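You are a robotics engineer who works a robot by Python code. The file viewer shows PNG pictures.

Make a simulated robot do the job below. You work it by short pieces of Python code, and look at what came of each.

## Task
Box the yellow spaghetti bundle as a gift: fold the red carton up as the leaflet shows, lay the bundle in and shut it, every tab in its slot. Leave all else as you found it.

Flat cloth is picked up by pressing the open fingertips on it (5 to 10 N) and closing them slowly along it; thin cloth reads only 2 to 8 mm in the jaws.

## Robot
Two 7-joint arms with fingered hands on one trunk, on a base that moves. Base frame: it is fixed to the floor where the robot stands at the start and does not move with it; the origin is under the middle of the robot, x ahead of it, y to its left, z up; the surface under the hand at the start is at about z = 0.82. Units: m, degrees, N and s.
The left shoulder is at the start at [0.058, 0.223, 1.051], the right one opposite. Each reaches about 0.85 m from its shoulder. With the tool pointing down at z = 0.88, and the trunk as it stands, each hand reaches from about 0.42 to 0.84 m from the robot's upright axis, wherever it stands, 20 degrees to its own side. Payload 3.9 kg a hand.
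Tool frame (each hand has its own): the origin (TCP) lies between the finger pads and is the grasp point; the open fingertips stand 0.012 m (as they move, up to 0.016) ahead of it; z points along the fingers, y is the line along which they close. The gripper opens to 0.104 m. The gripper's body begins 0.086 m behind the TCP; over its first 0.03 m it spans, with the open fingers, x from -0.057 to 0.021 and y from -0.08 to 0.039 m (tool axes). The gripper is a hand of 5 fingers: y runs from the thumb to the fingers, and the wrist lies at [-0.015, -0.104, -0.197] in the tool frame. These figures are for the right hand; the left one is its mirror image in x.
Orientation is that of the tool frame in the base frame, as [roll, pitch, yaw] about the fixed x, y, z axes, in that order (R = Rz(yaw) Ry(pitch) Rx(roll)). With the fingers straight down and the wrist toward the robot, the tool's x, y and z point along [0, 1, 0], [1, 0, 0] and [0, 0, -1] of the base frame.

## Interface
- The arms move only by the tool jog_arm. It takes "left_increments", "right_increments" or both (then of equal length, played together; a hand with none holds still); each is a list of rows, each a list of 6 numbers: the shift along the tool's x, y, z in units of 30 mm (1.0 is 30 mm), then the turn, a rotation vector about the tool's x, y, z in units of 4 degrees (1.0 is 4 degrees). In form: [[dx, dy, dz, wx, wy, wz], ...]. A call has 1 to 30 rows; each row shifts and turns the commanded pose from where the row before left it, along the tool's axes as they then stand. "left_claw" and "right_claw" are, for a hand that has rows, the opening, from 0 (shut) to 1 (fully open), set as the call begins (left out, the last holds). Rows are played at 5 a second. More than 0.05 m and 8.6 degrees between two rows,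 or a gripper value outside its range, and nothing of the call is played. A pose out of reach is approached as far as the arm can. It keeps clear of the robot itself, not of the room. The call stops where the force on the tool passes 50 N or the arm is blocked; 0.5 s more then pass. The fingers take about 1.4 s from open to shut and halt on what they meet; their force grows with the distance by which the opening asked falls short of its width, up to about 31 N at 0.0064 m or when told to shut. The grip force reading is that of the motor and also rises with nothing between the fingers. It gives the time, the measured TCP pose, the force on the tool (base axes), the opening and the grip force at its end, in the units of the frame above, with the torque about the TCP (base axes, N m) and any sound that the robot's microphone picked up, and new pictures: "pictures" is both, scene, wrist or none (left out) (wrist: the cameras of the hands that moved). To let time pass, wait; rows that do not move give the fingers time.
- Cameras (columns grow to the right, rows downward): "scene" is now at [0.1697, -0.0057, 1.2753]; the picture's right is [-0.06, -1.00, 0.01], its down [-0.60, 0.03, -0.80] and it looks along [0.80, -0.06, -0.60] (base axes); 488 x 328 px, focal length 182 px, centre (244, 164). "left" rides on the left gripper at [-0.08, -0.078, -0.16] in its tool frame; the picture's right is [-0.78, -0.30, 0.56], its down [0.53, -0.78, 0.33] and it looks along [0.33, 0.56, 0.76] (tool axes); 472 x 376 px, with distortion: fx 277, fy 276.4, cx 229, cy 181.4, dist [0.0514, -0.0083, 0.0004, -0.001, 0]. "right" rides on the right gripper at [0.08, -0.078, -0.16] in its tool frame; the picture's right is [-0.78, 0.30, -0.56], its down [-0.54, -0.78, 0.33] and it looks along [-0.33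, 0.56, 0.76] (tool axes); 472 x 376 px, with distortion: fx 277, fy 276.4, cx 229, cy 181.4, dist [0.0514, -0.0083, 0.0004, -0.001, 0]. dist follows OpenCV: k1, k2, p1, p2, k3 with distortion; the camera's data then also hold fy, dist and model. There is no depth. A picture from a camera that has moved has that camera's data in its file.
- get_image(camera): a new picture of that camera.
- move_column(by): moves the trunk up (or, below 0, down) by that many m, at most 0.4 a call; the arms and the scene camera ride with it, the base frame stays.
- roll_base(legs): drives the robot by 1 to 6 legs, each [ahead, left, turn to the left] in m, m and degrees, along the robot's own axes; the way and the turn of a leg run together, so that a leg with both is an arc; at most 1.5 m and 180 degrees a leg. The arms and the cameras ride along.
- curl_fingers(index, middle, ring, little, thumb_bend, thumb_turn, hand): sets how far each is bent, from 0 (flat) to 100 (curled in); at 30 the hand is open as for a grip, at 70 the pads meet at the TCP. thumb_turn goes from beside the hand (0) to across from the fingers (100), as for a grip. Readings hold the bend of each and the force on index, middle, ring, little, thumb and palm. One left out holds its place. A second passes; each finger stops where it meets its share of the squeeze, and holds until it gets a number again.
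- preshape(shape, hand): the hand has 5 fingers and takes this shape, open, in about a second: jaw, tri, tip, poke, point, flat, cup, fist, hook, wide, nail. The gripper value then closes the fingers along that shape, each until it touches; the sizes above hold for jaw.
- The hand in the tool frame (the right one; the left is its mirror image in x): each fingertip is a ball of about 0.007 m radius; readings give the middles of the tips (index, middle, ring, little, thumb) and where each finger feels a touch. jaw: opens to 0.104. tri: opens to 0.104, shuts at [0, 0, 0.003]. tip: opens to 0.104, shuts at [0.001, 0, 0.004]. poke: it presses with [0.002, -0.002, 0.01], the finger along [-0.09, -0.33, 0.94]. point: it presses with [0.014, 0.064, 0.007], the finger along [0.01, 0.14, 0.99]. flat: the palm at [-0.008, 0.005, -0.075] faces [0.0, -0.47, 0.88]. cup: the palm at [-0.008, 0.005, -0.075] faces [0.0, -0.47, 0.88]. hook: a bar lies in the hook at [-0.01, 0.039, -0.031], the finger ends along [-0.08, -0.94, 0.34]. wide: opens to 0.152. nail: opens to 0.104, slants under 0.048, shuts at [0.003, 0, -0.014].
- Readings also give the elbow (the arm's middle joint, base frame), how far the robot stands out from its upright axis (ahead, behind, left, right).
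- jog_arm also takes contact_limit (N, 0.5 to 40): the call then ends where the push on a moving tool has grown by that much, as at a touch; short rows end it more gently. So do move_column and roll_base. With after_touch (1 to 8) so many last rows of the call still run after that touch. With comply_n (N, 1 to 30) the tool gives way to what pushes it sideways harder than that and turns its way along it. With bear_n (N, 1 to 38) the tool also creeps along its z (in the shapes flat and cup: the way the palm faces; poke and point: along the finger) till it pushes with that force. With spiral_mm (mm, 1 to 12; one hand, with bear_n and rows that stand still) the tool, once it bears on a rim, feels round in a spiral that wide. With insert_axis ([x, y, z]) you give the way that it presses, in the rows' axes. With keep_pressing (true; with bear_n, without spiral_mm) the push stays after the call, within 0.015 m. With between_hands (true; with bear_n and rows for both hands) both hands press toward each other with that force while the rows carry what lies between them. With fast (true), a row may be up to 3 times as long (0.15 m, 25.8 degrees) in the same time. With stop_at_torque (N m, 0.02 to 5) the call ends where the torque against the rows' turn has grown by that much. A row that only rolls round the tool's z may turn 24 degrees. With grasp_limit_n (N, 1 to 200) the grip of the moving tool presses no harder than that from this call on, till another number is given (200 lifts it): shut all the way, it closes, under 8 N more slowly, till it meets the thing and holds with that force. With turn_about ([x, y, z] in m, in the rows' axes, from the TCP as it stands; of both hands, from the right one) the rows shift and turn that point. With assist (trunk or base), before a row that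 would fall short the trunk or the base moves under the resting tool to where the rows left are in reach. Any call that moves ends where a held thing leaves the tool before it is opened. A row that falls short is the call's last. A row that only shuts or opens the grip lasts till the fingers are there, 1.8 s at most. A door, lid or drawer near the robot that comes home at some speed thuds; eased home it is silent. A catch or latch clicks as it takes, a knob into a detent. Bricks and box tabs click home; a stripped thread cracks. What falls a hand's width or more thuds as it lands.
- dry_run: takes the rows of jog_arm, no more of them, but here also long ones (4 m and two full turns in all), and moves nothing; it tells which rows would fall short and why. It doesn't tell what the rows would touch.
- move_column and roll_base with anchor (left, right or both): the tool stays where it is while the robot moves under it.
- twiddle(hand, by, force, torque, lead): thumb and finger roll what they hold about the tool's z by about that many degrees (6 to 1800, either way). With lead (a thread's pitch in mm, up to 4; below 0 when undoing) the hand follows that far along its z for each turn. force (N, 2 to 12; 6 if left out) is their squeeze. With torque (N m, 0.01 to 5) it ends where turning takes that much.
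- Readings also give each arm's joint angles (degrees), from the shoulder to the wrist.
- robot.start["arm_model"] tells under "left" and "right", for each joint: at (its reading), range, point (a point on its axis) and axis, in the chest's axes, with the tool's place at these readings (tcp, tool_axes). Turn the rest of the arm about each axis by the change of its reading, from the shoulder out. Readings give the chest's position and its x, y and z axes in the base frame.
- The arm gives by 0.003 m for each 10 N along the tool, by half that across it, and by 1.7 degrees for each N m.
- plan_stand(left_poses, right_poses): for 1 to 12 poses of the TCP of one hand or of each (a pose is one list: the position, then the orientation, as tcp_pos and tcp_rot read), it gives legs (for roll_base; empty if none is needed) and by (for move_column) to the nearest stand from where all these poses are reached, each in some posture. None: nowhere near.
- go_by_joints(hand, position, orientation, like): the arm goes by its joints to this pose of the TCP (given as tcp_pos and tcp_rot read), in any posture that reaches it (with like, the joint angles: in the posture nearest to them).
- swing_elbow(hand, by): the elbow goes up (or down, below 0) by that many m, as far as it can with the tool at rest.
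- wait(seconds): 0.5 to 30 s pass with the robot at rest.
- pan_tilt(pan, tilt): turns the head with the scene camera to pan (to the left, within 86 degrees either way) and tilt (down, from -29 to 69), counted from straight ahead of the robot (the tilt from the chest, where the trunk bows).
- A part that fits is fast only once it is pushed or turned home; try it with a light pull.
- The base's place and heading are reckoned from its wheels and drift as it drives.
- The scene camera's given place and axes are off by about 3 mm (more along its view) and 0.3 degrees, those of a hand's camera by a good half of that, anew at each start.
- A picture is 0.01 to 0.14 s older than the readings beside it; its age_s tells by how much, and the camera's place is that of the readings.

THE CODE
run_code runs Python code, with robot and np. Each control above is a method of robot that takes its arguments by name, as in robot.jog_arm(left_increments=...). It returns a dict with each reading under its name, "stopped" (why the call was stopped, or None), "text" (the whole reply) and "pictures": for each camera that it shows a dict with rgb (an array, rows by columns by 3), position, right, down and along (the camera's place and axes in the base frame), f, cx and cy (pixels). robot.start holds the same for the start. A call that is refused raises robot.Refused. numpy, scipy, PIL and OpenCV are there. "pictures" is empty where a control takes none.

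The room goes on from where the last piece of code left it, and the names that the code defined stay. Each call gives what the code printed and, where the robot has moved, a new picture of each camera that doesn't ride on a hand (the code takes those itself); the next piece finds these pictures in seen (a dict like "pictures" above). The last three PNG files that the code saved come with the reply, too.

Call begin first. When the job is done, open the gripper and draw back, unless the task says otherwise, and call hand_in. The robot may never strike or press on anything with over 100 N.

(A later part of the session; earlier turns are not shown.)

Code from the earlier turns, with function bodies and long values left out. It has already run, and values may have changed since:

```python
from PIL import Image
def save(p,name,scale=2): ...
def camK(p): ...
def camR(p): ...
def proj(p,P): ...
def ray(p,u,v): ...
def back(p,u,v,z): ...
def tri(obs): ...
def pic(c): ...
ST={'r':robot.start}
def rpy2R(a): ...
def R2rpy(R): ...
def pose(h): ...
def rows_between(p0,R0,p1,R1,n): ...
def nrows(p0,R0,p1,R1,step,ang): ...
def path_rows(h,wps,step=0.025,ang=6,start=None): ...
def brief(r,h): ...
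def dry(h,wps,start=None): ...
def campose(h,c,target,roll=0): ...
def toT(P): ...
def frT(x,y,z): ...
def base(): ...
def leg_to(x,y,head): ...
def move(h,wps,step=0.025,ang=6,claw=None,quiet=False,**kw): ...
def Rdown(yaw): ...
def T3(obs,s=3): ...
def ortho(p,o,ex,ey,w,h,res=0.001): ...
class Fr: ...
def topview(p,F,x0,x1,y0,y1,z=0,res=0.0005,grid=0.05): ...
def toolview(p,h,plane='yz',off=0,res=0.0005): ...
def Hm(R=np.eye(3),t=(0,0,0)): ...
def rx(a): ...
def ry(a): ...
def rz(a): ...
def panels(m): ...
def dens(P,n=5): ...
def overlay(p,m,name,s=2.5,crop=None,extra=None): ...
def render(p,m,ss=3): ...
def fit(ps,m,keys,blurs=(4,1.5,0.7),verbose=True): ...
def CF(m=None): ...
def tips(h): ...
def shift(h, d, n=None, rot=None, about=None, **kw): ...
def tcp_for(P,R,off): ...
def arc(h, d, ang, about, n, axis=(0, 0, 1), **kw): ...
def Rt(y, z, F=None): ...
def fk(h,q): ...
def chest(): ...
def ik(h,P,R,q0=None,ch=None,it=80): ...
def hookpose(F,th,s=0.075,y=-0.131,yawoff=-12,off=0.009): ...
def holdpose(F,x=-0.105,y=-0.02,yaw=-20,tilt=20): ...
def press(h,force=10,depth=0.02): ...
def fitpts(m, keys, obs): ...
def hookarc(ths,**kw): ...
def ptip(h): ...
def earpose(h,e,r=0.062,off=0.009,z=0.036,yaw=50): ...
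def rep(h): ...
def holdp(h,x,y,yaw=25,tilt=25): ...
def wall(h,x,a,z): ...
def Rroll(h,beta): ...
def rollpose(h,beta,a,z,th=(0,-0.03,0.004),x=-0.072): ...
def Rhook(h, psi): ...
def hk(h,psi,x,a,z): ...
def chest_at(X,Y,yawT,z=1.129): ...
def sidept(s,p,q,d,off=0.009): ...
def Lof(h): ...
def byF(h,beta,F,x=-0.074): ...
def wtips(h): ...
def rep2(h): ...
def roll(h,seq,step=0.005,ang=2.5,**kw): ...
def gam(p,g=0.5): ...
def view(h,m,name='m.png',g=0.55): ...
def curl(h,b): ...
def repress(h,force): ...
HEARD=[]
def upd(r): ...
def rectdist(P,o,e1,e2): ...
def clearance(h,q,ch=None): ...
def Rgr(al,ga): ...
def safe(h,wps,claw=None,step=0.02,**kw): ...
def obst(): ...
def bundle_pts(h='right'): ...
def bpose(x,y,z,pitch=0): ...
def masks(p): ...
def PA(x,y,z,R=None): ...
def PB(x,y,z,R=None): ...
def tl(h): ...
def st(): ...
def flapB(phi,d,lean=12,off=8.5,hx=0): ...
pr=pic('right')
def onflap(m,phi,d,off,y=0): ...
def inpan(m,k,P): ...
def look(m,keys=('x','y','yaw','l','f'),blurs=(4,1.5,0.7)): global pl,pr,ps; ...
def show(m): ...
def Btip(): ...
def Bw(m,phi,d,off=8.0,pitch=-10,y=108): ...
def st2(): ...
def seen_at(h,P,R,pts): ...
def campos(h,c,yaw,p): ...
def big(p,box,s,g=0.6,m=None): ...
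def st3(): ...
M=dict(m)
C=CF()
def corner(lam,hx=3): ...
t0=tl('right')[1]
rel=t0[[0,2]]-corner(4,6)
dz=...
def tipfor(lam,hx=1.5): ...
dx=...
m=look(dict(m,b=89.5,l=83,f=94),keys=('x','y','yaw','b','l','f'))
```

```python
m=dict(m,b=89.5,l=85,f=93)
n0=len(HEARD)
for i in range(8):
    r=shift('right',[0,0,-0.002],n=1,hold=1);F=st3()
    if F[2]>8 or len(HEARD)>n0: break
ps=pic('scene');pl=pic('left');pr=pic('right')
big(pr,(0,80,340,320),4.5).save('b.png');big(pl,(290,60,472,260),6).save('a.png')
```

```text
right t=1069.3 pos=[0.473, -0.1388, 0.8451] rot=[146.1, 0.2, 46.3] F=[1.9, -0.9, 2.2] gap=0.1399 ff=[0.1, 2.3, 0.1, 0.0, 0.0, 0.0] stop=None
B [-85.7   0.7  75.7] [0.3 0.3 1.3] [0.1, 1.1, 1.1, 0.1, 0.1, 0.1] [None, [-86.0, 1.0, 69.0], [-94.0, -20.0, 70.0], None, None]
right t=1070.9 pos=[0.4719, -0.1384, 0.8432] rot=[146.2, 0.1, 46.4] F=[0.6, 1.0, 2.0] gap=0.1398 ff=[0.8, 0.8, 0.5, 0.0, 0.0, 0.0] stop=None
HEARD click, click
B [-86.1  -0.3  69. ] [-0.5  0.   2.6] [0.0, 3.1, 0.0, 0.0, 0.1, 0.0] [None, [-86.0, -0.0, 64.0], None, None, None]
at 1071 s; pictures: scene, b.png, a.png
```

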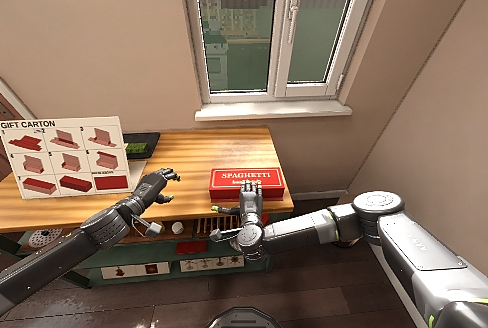

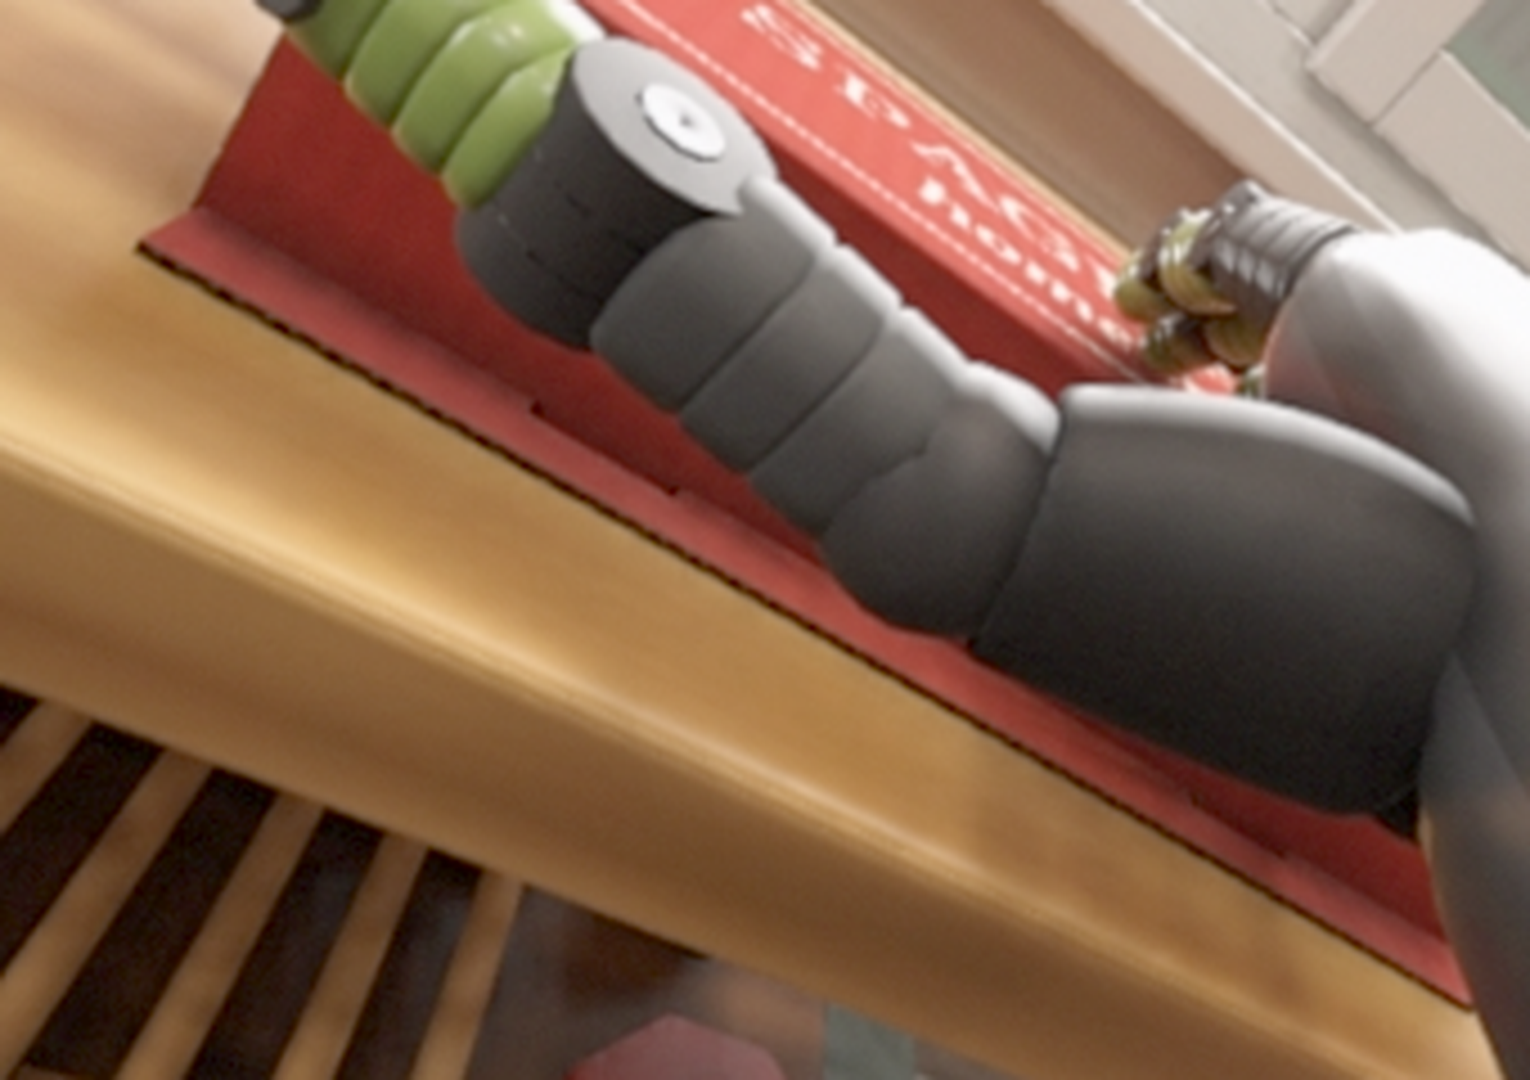

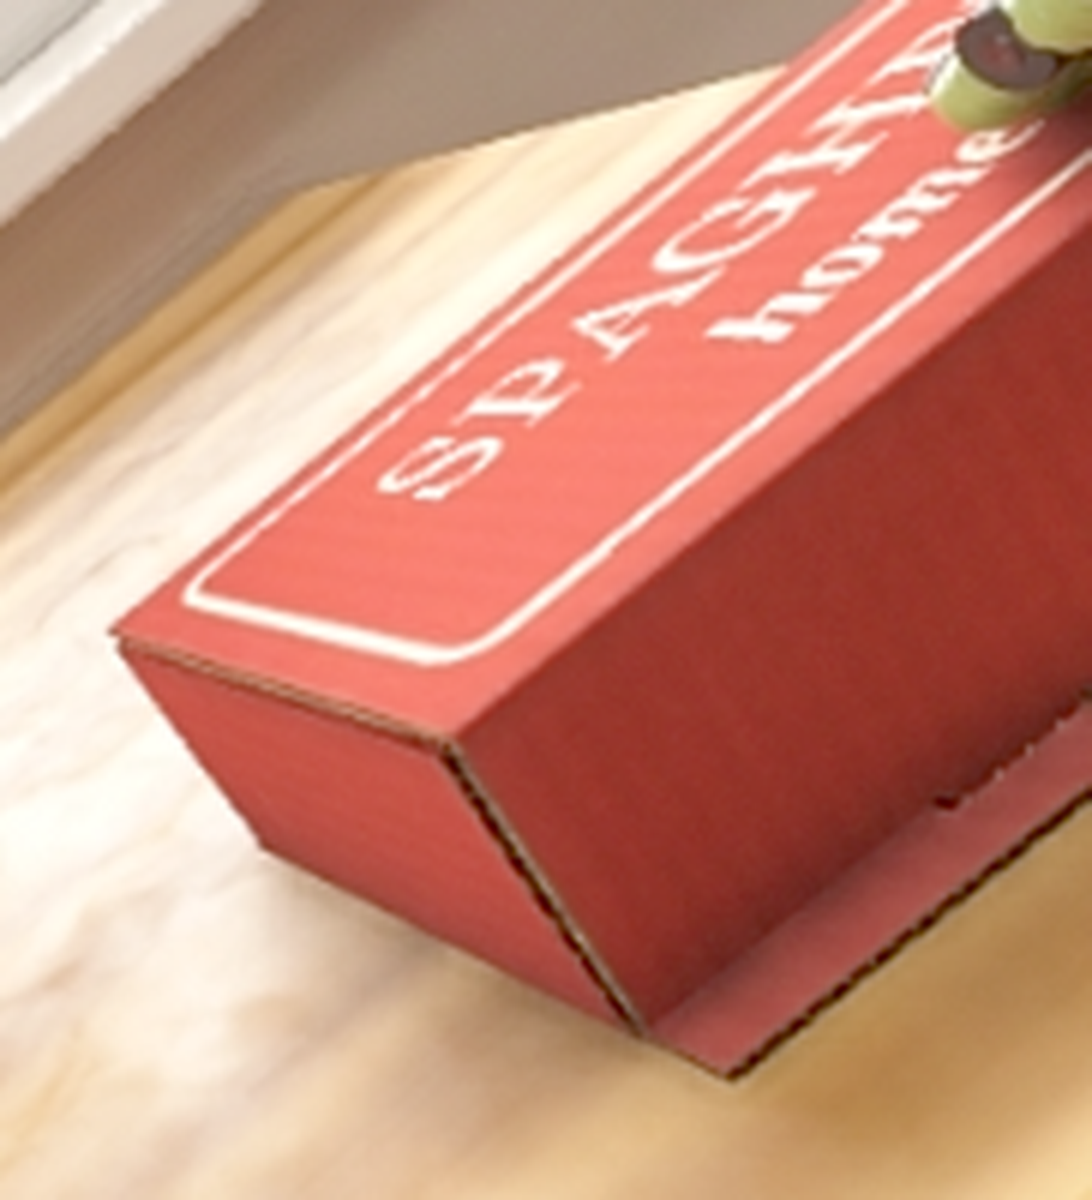

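```python
for i in range(6):
    r=shift('right',[0,0,-0.0015],n=1,hold=1);F=st3()
    if F[2]>9.5: break
p_pressed=pic('left')
r=shift('right',[0,0,0.012],n=8);st3()
r=shift('right',[0,0,0.03],n=4);st3()
upd(robot.wait(seconds=5))
ps=pic('scene');pl=pic('left');pr=pic('right')
im=Image.new('RGB',(1820,1000));im.paste(big(p_pressed,(290,60,472,260),5),(0,0));im.paste(big(pl,(290,60,472,260),5),(910,0));im.save('a.png')
big(pr,(0,80,400,376),4).save('b.png')
```

```text
right t=1072.2 pos=[0.4715, -0.1395, 0.8422] rot=[146.5, 0.0, 46.3] F=[-0.8, 0.1, 0.9] gap=0.1398 ff=[0.0, 0.1, 0.1, 0.1, 0.0, 0.1] stop=None
B [-87.   -1.7  69.5] [ 0.5 -0.2  1. ] [0.0, 1.5, 0.0, 0.0, 0.0, 0.0] [None, [-86.0, -1.0, 64.0], None, None, None]
right t=1073.7 pos=[0.4711, -0.1392, 0.8425] rot=[146.0, 0.0, 46.2] F=[0.4, -0.2, 2.7] gap=0.1398 ff=[0.0, 2.6, 0.1, 0.1, 0.0, 0.0] stop=None
B [-87.    0.4  69.6] [ 0.1 -0.1  0.8] [0.0, 1.3, 0.1, 0.1, 0.0, 0.1] [None, [-89.0, -0.0, 64.0], None, None, None]
right t=1075.9 pos=[0.4738, -0.1387, 0.8422] rot=[145.9, 0.2, 46.4] F=[1.5, 1.4, 5.9] gap=0.1398 ff=[0.0, 4.7, 0.2, 0.0, 0.1, 0.0] stop=None
B [-85.3  -0.2  69.7] [0.3 1.  4.9] [0.0, 2.7, 0.2, 0.1, 0.1, 0.1] [None, [-86.0, 1.0, 65.0], None, None, None]
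right t=1077.4 pos=[0.4731, -0.1385, 0.8411] rot=[145.4, 0.1, 46.3] F=[0.3, 2.5, 5.7] gap=0.1398 ff=[0.0, 6.4, 0.1, 0.0, 0.0, 0.0] stop=None
B [-85.3   0.4  71. ] [-0.4  0.8  4.6] [0.2, 2.1, 0.8, 0.0, 0.0, 0.0] [None, [-86.0, 0.0, 63.0], [-93.0, -18.0, 64.0], None, None]
right t=1078.8 pos=[0.4738, -0.1394, 0.8417] rot=[145.3, 0.0, 46.3] F=[0.8, 1.5, 7.6] gap=0.1398 ff=[0.0, 6.8, 0.0, 0.1, 0.0, 0.0] stop=None
B [-86.    0.4  68.4] [-0.5  0.8  5.1] [0.0, 4.9, 0.5, 0.0, 0.0, 0.0] [None, [-84.0, -0.0, 64.0], [-92.0, -19.0, 64.0], None, None]
right t=1080.3 pos=[0.4736, -0.1397, 0.8396] rot=[145.1, 0.1, 46.3] F=[0.0, 0.8, 8.9] gap=0.1398 ff=[0.0, 8.0, 0.1, 0.0, 0.0, 0.0] stop=None
B [-87.5  -0.5  69.6] [-0.2  0.4  7.7] [0.1, 7.3, 0.5, 0.0, 0.0, 0.0] [None, [-86.0, -1.0, 65.0], [-95.0, -20.0, 65.0], None, None]
right t=1082.9 pos=[0.4728, -0.1395, 0.8458] rot=[146.4, 0.0, 46.3] F=[-0.4, 1.2, 0.1] gap=0.1398 ff=[0.0, 0.0, 0.0, 0.1, 0.1, 0.0] stop=None
B [-85.4  -0.6  73.1] [ 0.1 -0.1 -0. ] [0.1, 0.0, 0.1, 0.0, 0.1, 0.0] []
right t=1084.9 pos=[0.4732, -0.1396, 0.8753] rot=[146.4, 0.0, 46.3] F=[0.1, 0.7, 0.6] gap=0.1398 ff=[0.1, 0.1, 0.1, 0.1, 0.0, 0.0] stop=None
B [-85.2  -0.3 102.4] [-0.1  0.   0.2] [0.0, 0.1, 0.1, 0.1, 0.0, 0.0] []
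at 1090 s; pictures: scene, a.png, b.png
```

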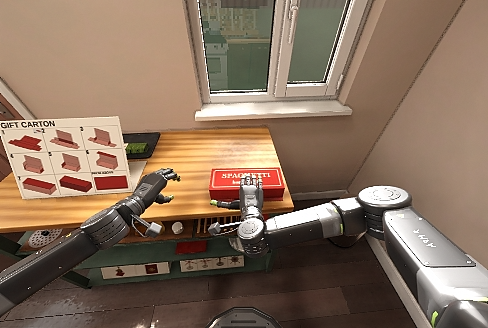

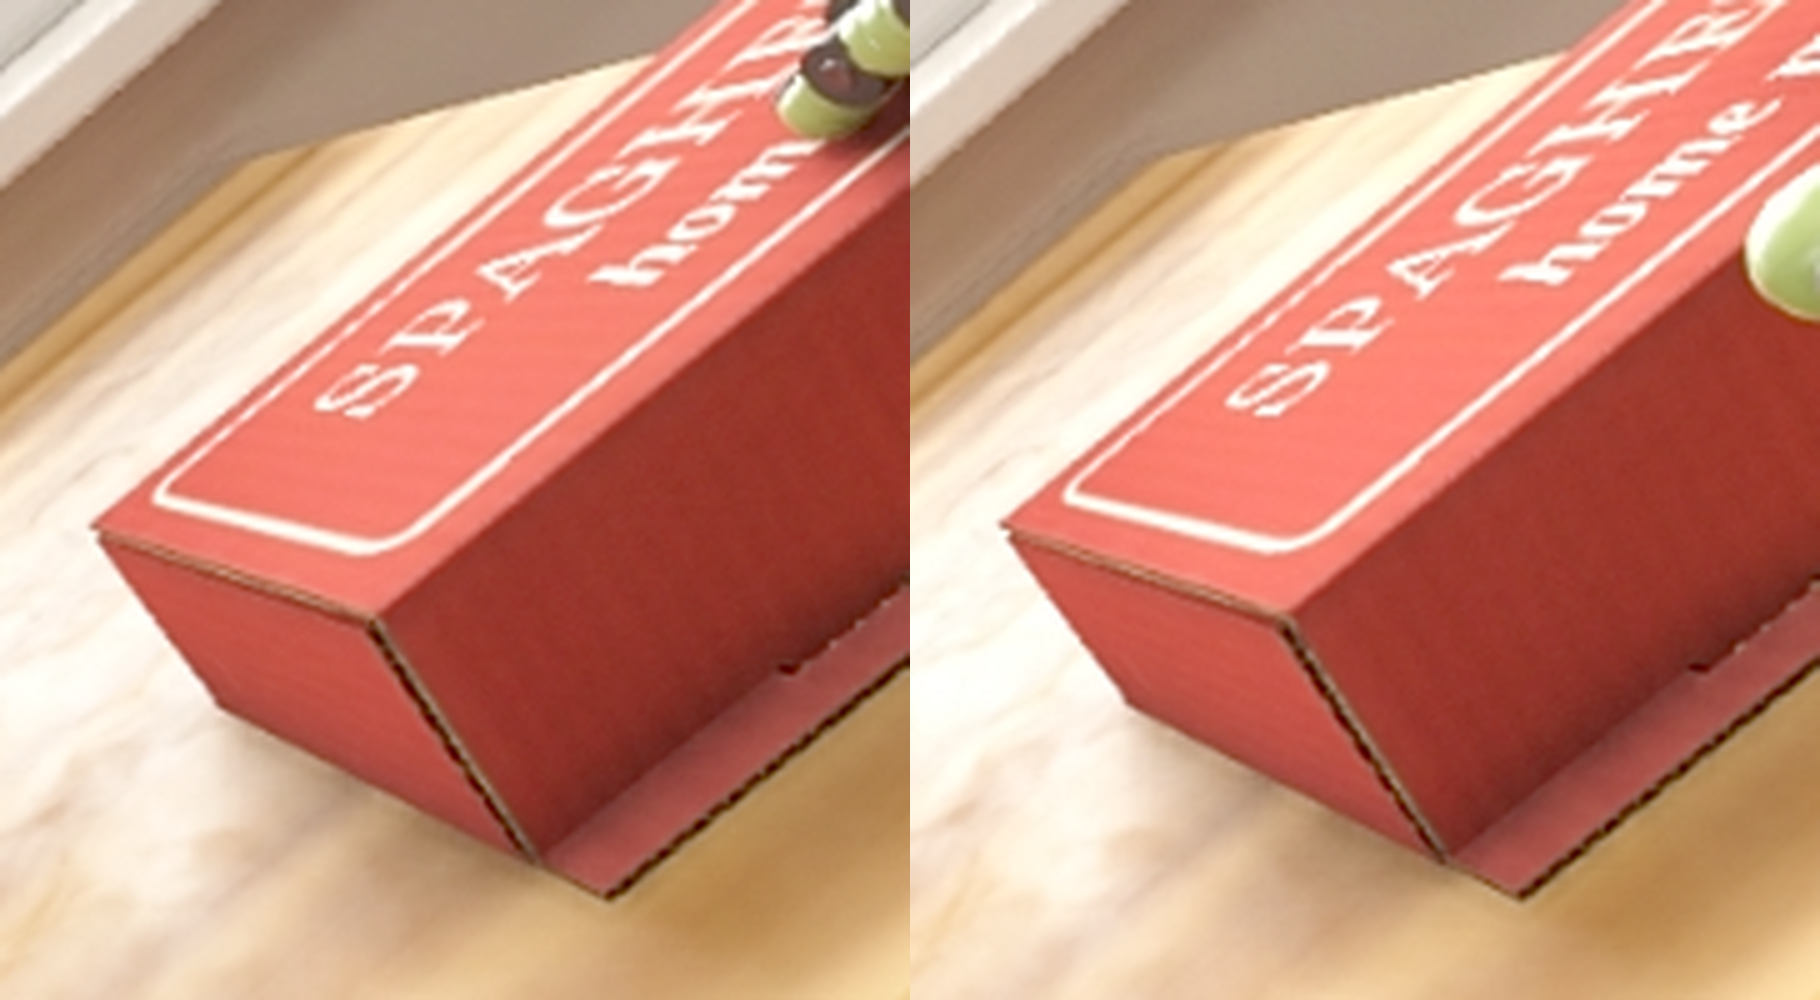

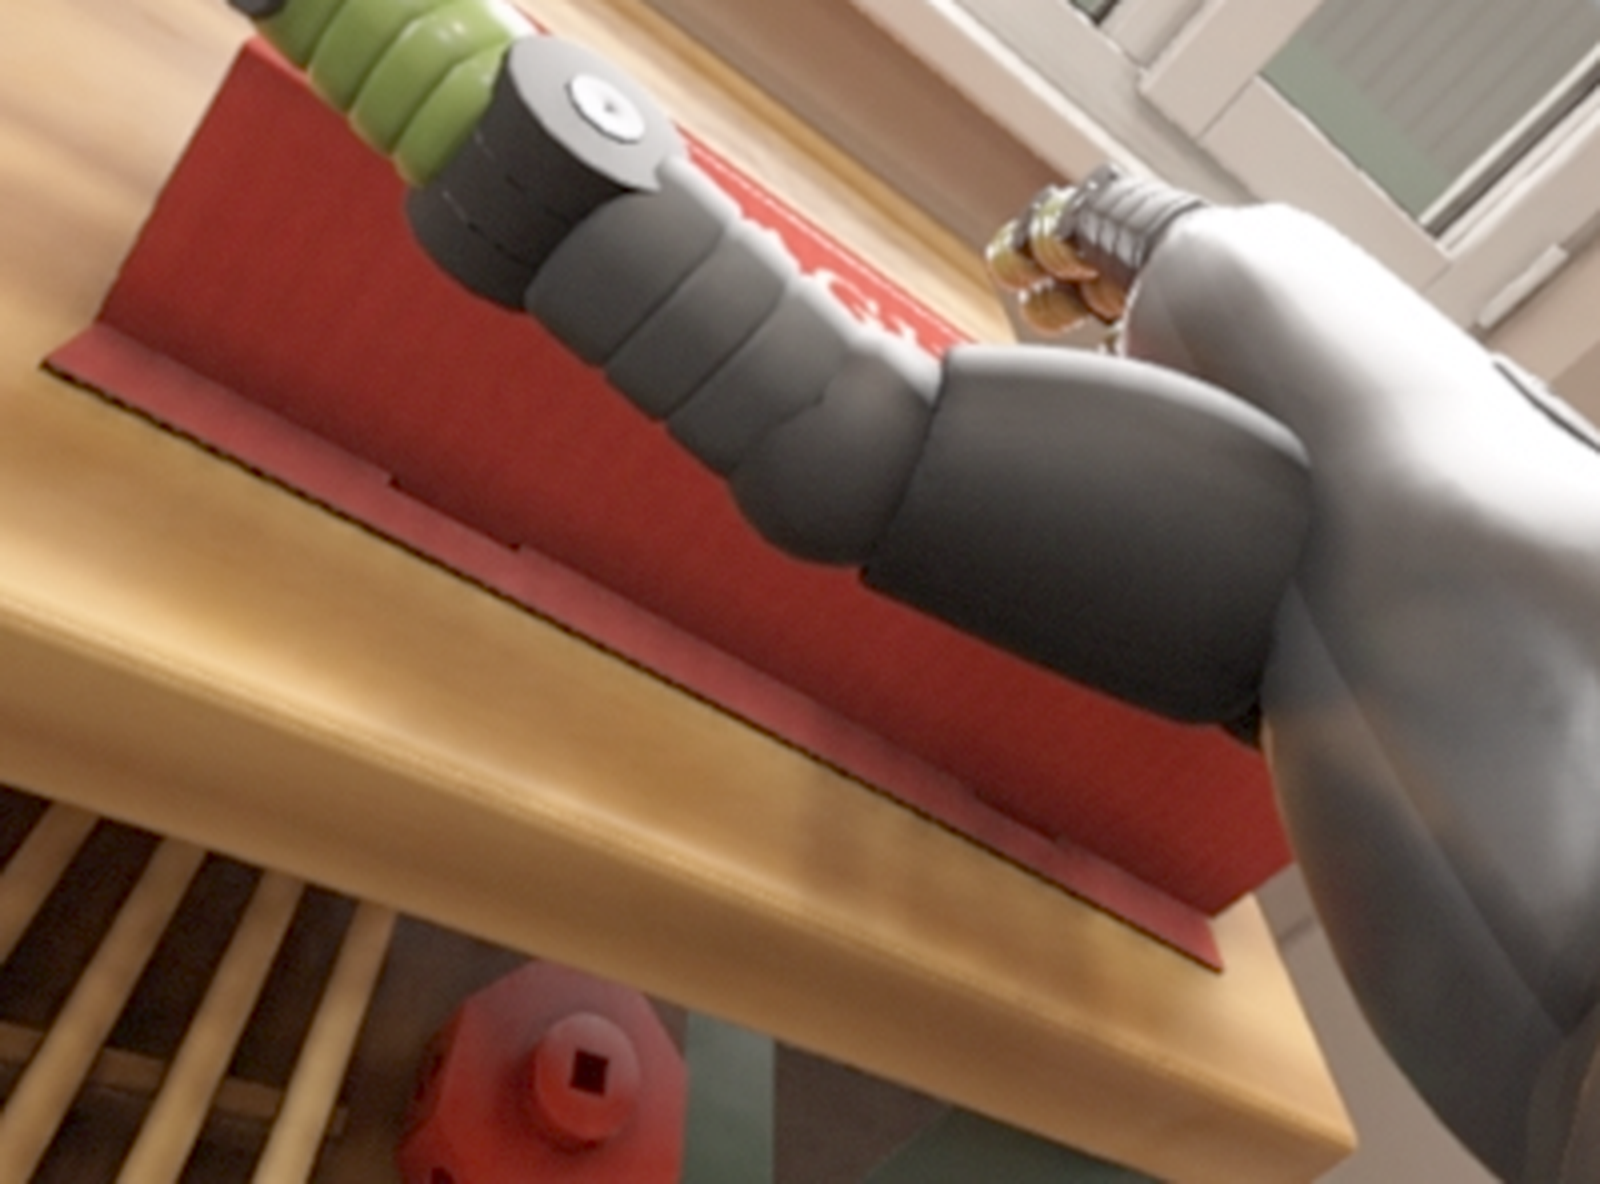

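```python
r=safe('right',[(C.w(-0.19,-0.10,0.16),Rdown(C.yaw)@rx(-34)),(C.w(-0.15,-0.25,0.12),Rdown(C.yaw+20)@rx(-38))])
r=upd(robot.preshape(shape='jaw',hand='right'))
pr=pic('right');big(pr,(0,0,300,300),4).save('a.png')
r=safe('right',[(C.w(-0.22,-0.22,0.22),Rdown(C.yaw+10)@rx(-35))],claw=1.0)
r=safe('left',[(C.w(-0.23,0.24,0.22),Rdown(C.yaw-15)@rx(-35))],claw=1.0)
upd(robot.wait(seconds=20))
ps=pic('scene');pl=pic('left');pr=pic('right')
overlay(ps,None,'b.png',s=4.5,crop=(0,90,330,290))
im=Image.new('RGB',(1888,752));im.paste(overlay(pl,None,None,s=2),(0,0));im.paste(overlay(pr,None,None,s=2),(944,0));im.save('c.png')
print(HEARD, ST['r']['left_finger_gap'],ST['r']['right_finger_gap'])
```

```text
T [-0.0041  0.0839  0.9812] el [-0.21 -0.23  1.14] F [0.0, 0.8, 0.2] [0.0, 0.0, 0.1, 0.1, 0.1, 0.0] {'leaf': (0.577, 'cam'), 'lid': (0.164, 'hand'), 'table': (0.215, 'hand')} None
T [ 0.0305 -0.0657  0.9417] el [-0.36 -0.32  1.17] F [-0.1, -0.3, -0.3] [0.0, 0.1, 0.0, 0.0, 0.0, 0.0] {'leaf': (0.733, 'cam'), 'lid': (0.166, 'hand'), 'table': (0.185, 'hand')} None
T [-0.0349 -0.0364  1.0331] el [-0.4  -0.33  1.19] F [0.0, -0.5, 0.0] [0.0, 0.1, 0.1, 0.0, 0.0, 0.1] {'leaf': (0.733, 'cam'), 'lid': (0.228, 'hand'), 'table': (0.276, 'hand')} None
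T [-0.0177  0.4278  1.019 ] el [-0.37  0.76  1.11] F [-0.8, -0.1, 1.1] [0.0, 0.0, 0.0, 0.0, 0.0, 0.0] {'leaf': (0.321, 'hand'), 'lid': (0.228, 'hand'), 'table': (0.249, 'hand')} None
[(999.9, 'click, click'), (1071.4, 'click, click')] 0.0991 0.0977
at 1122 s; pictures: scene, a.png, b.png, c.png
```

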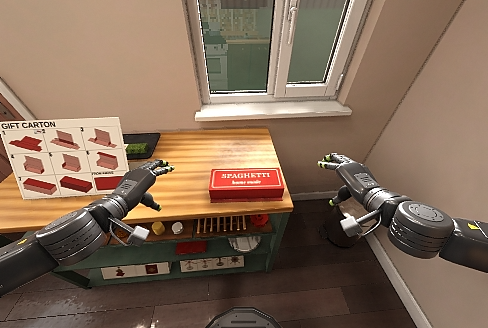

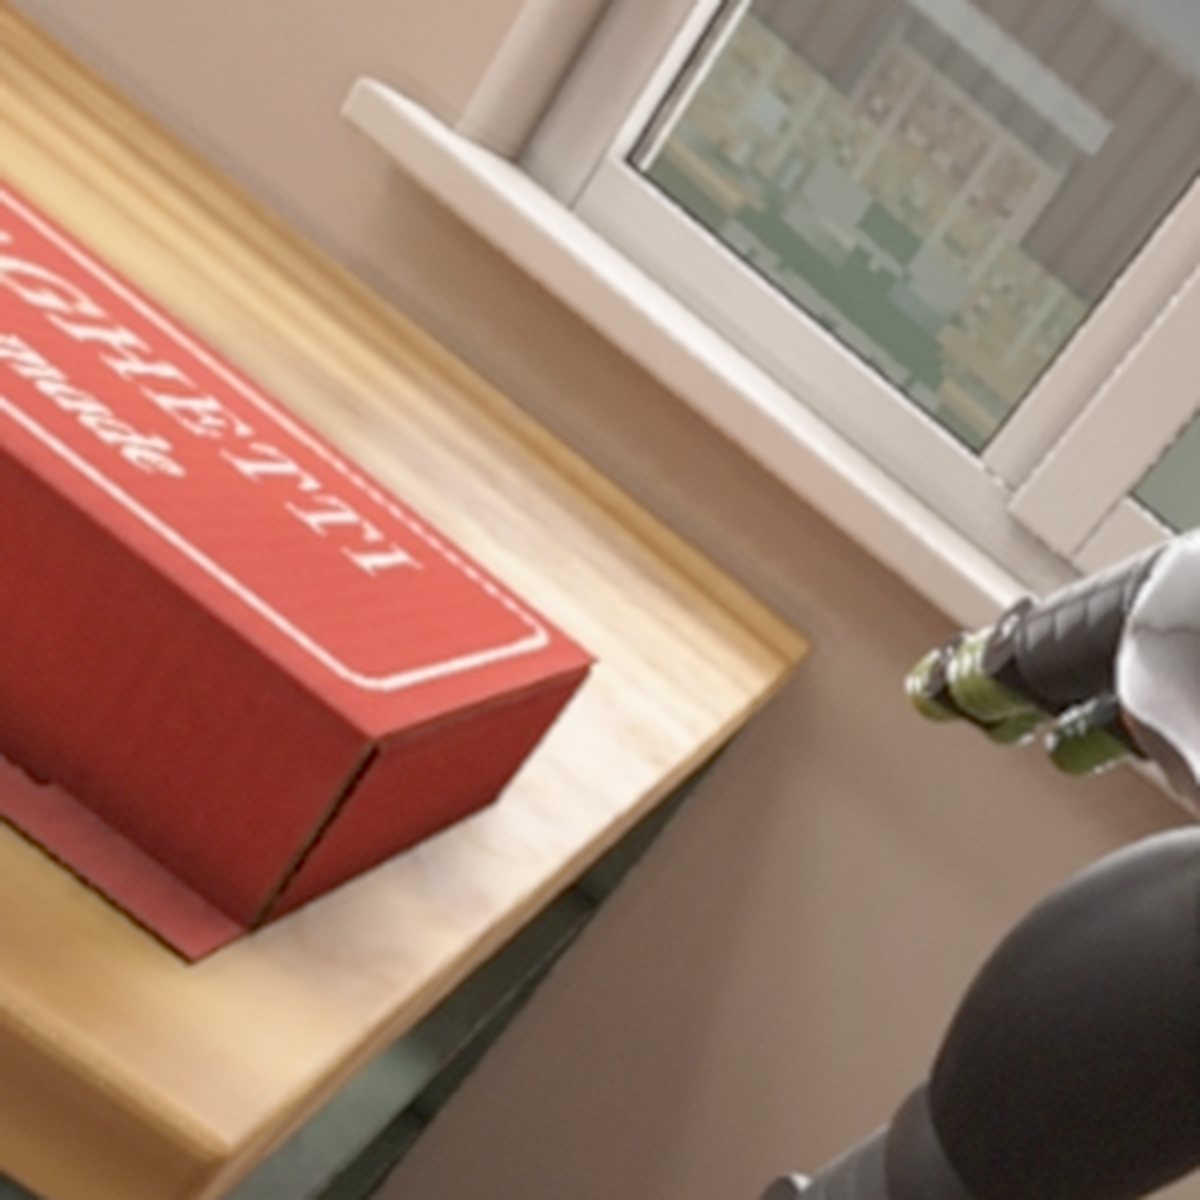

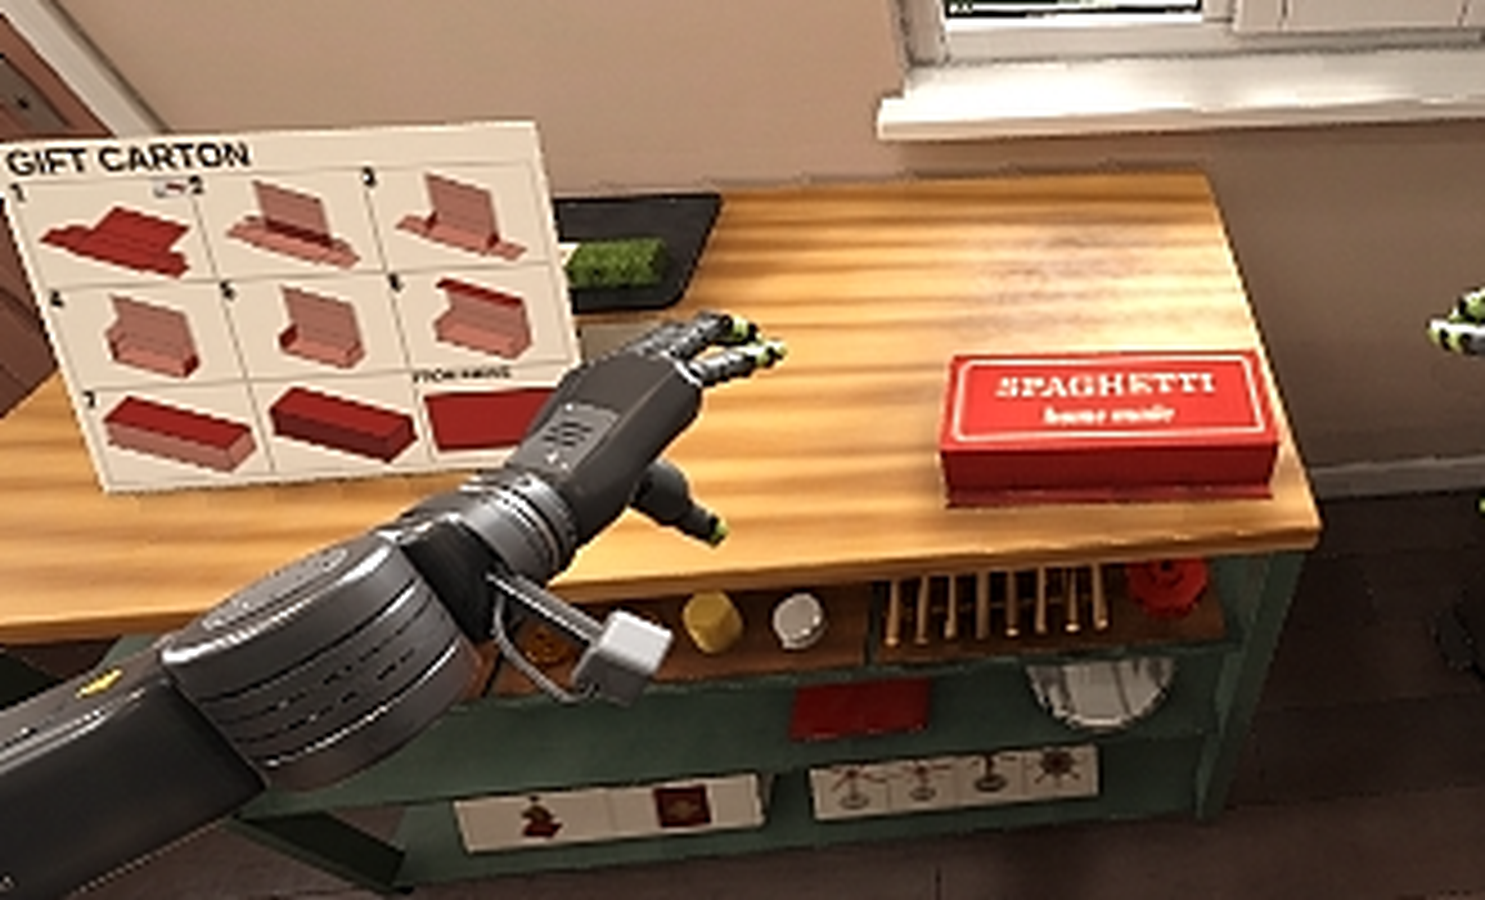

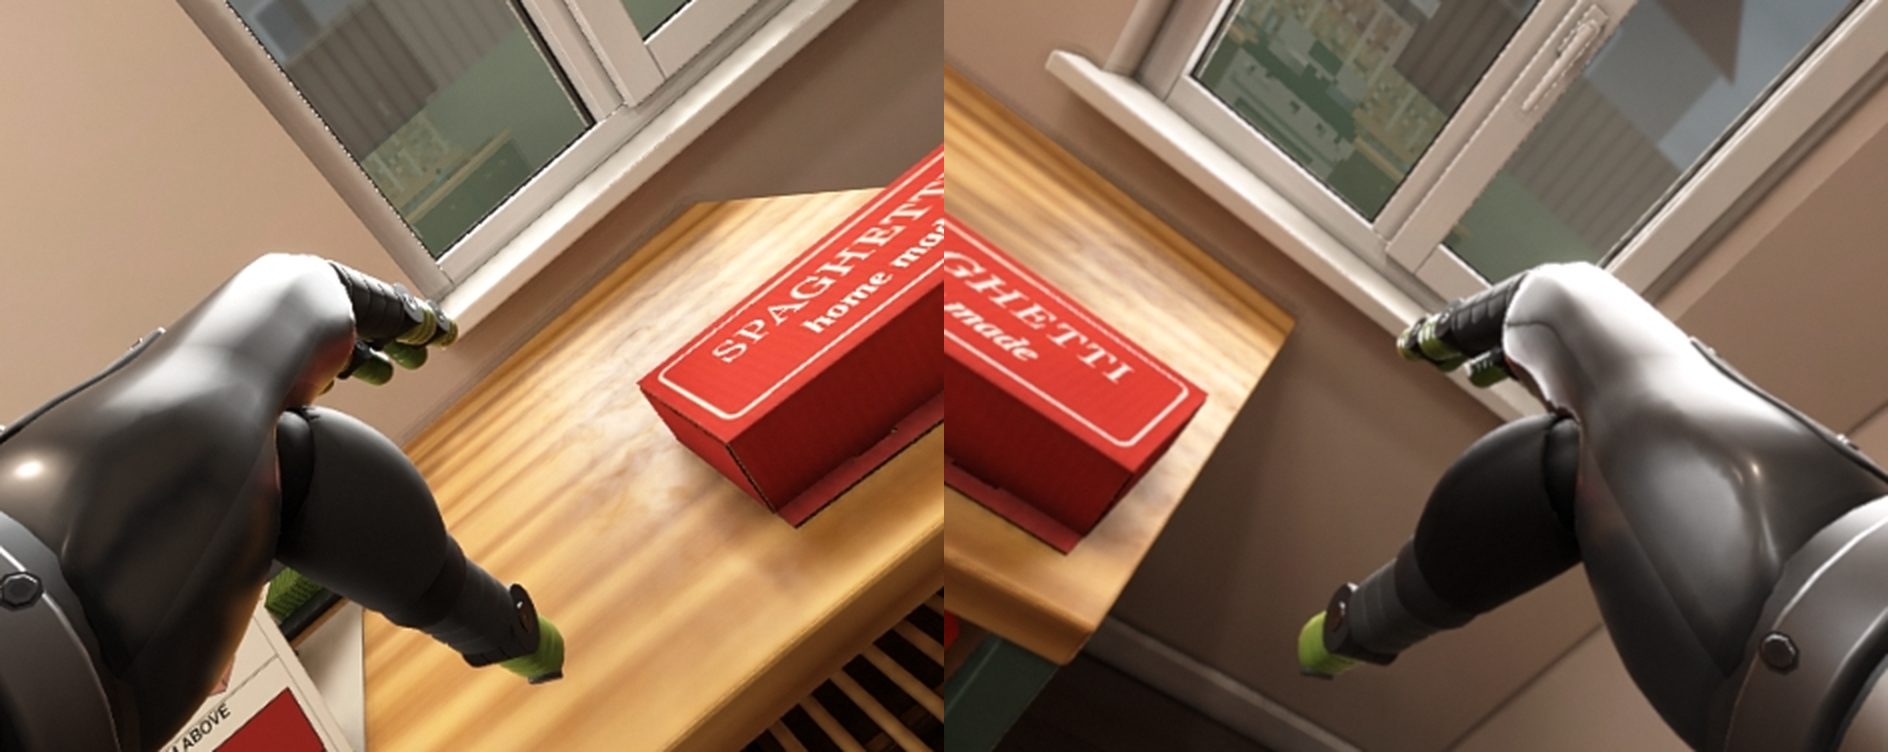

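Request:
hand_in()

```text
Handed in.
```

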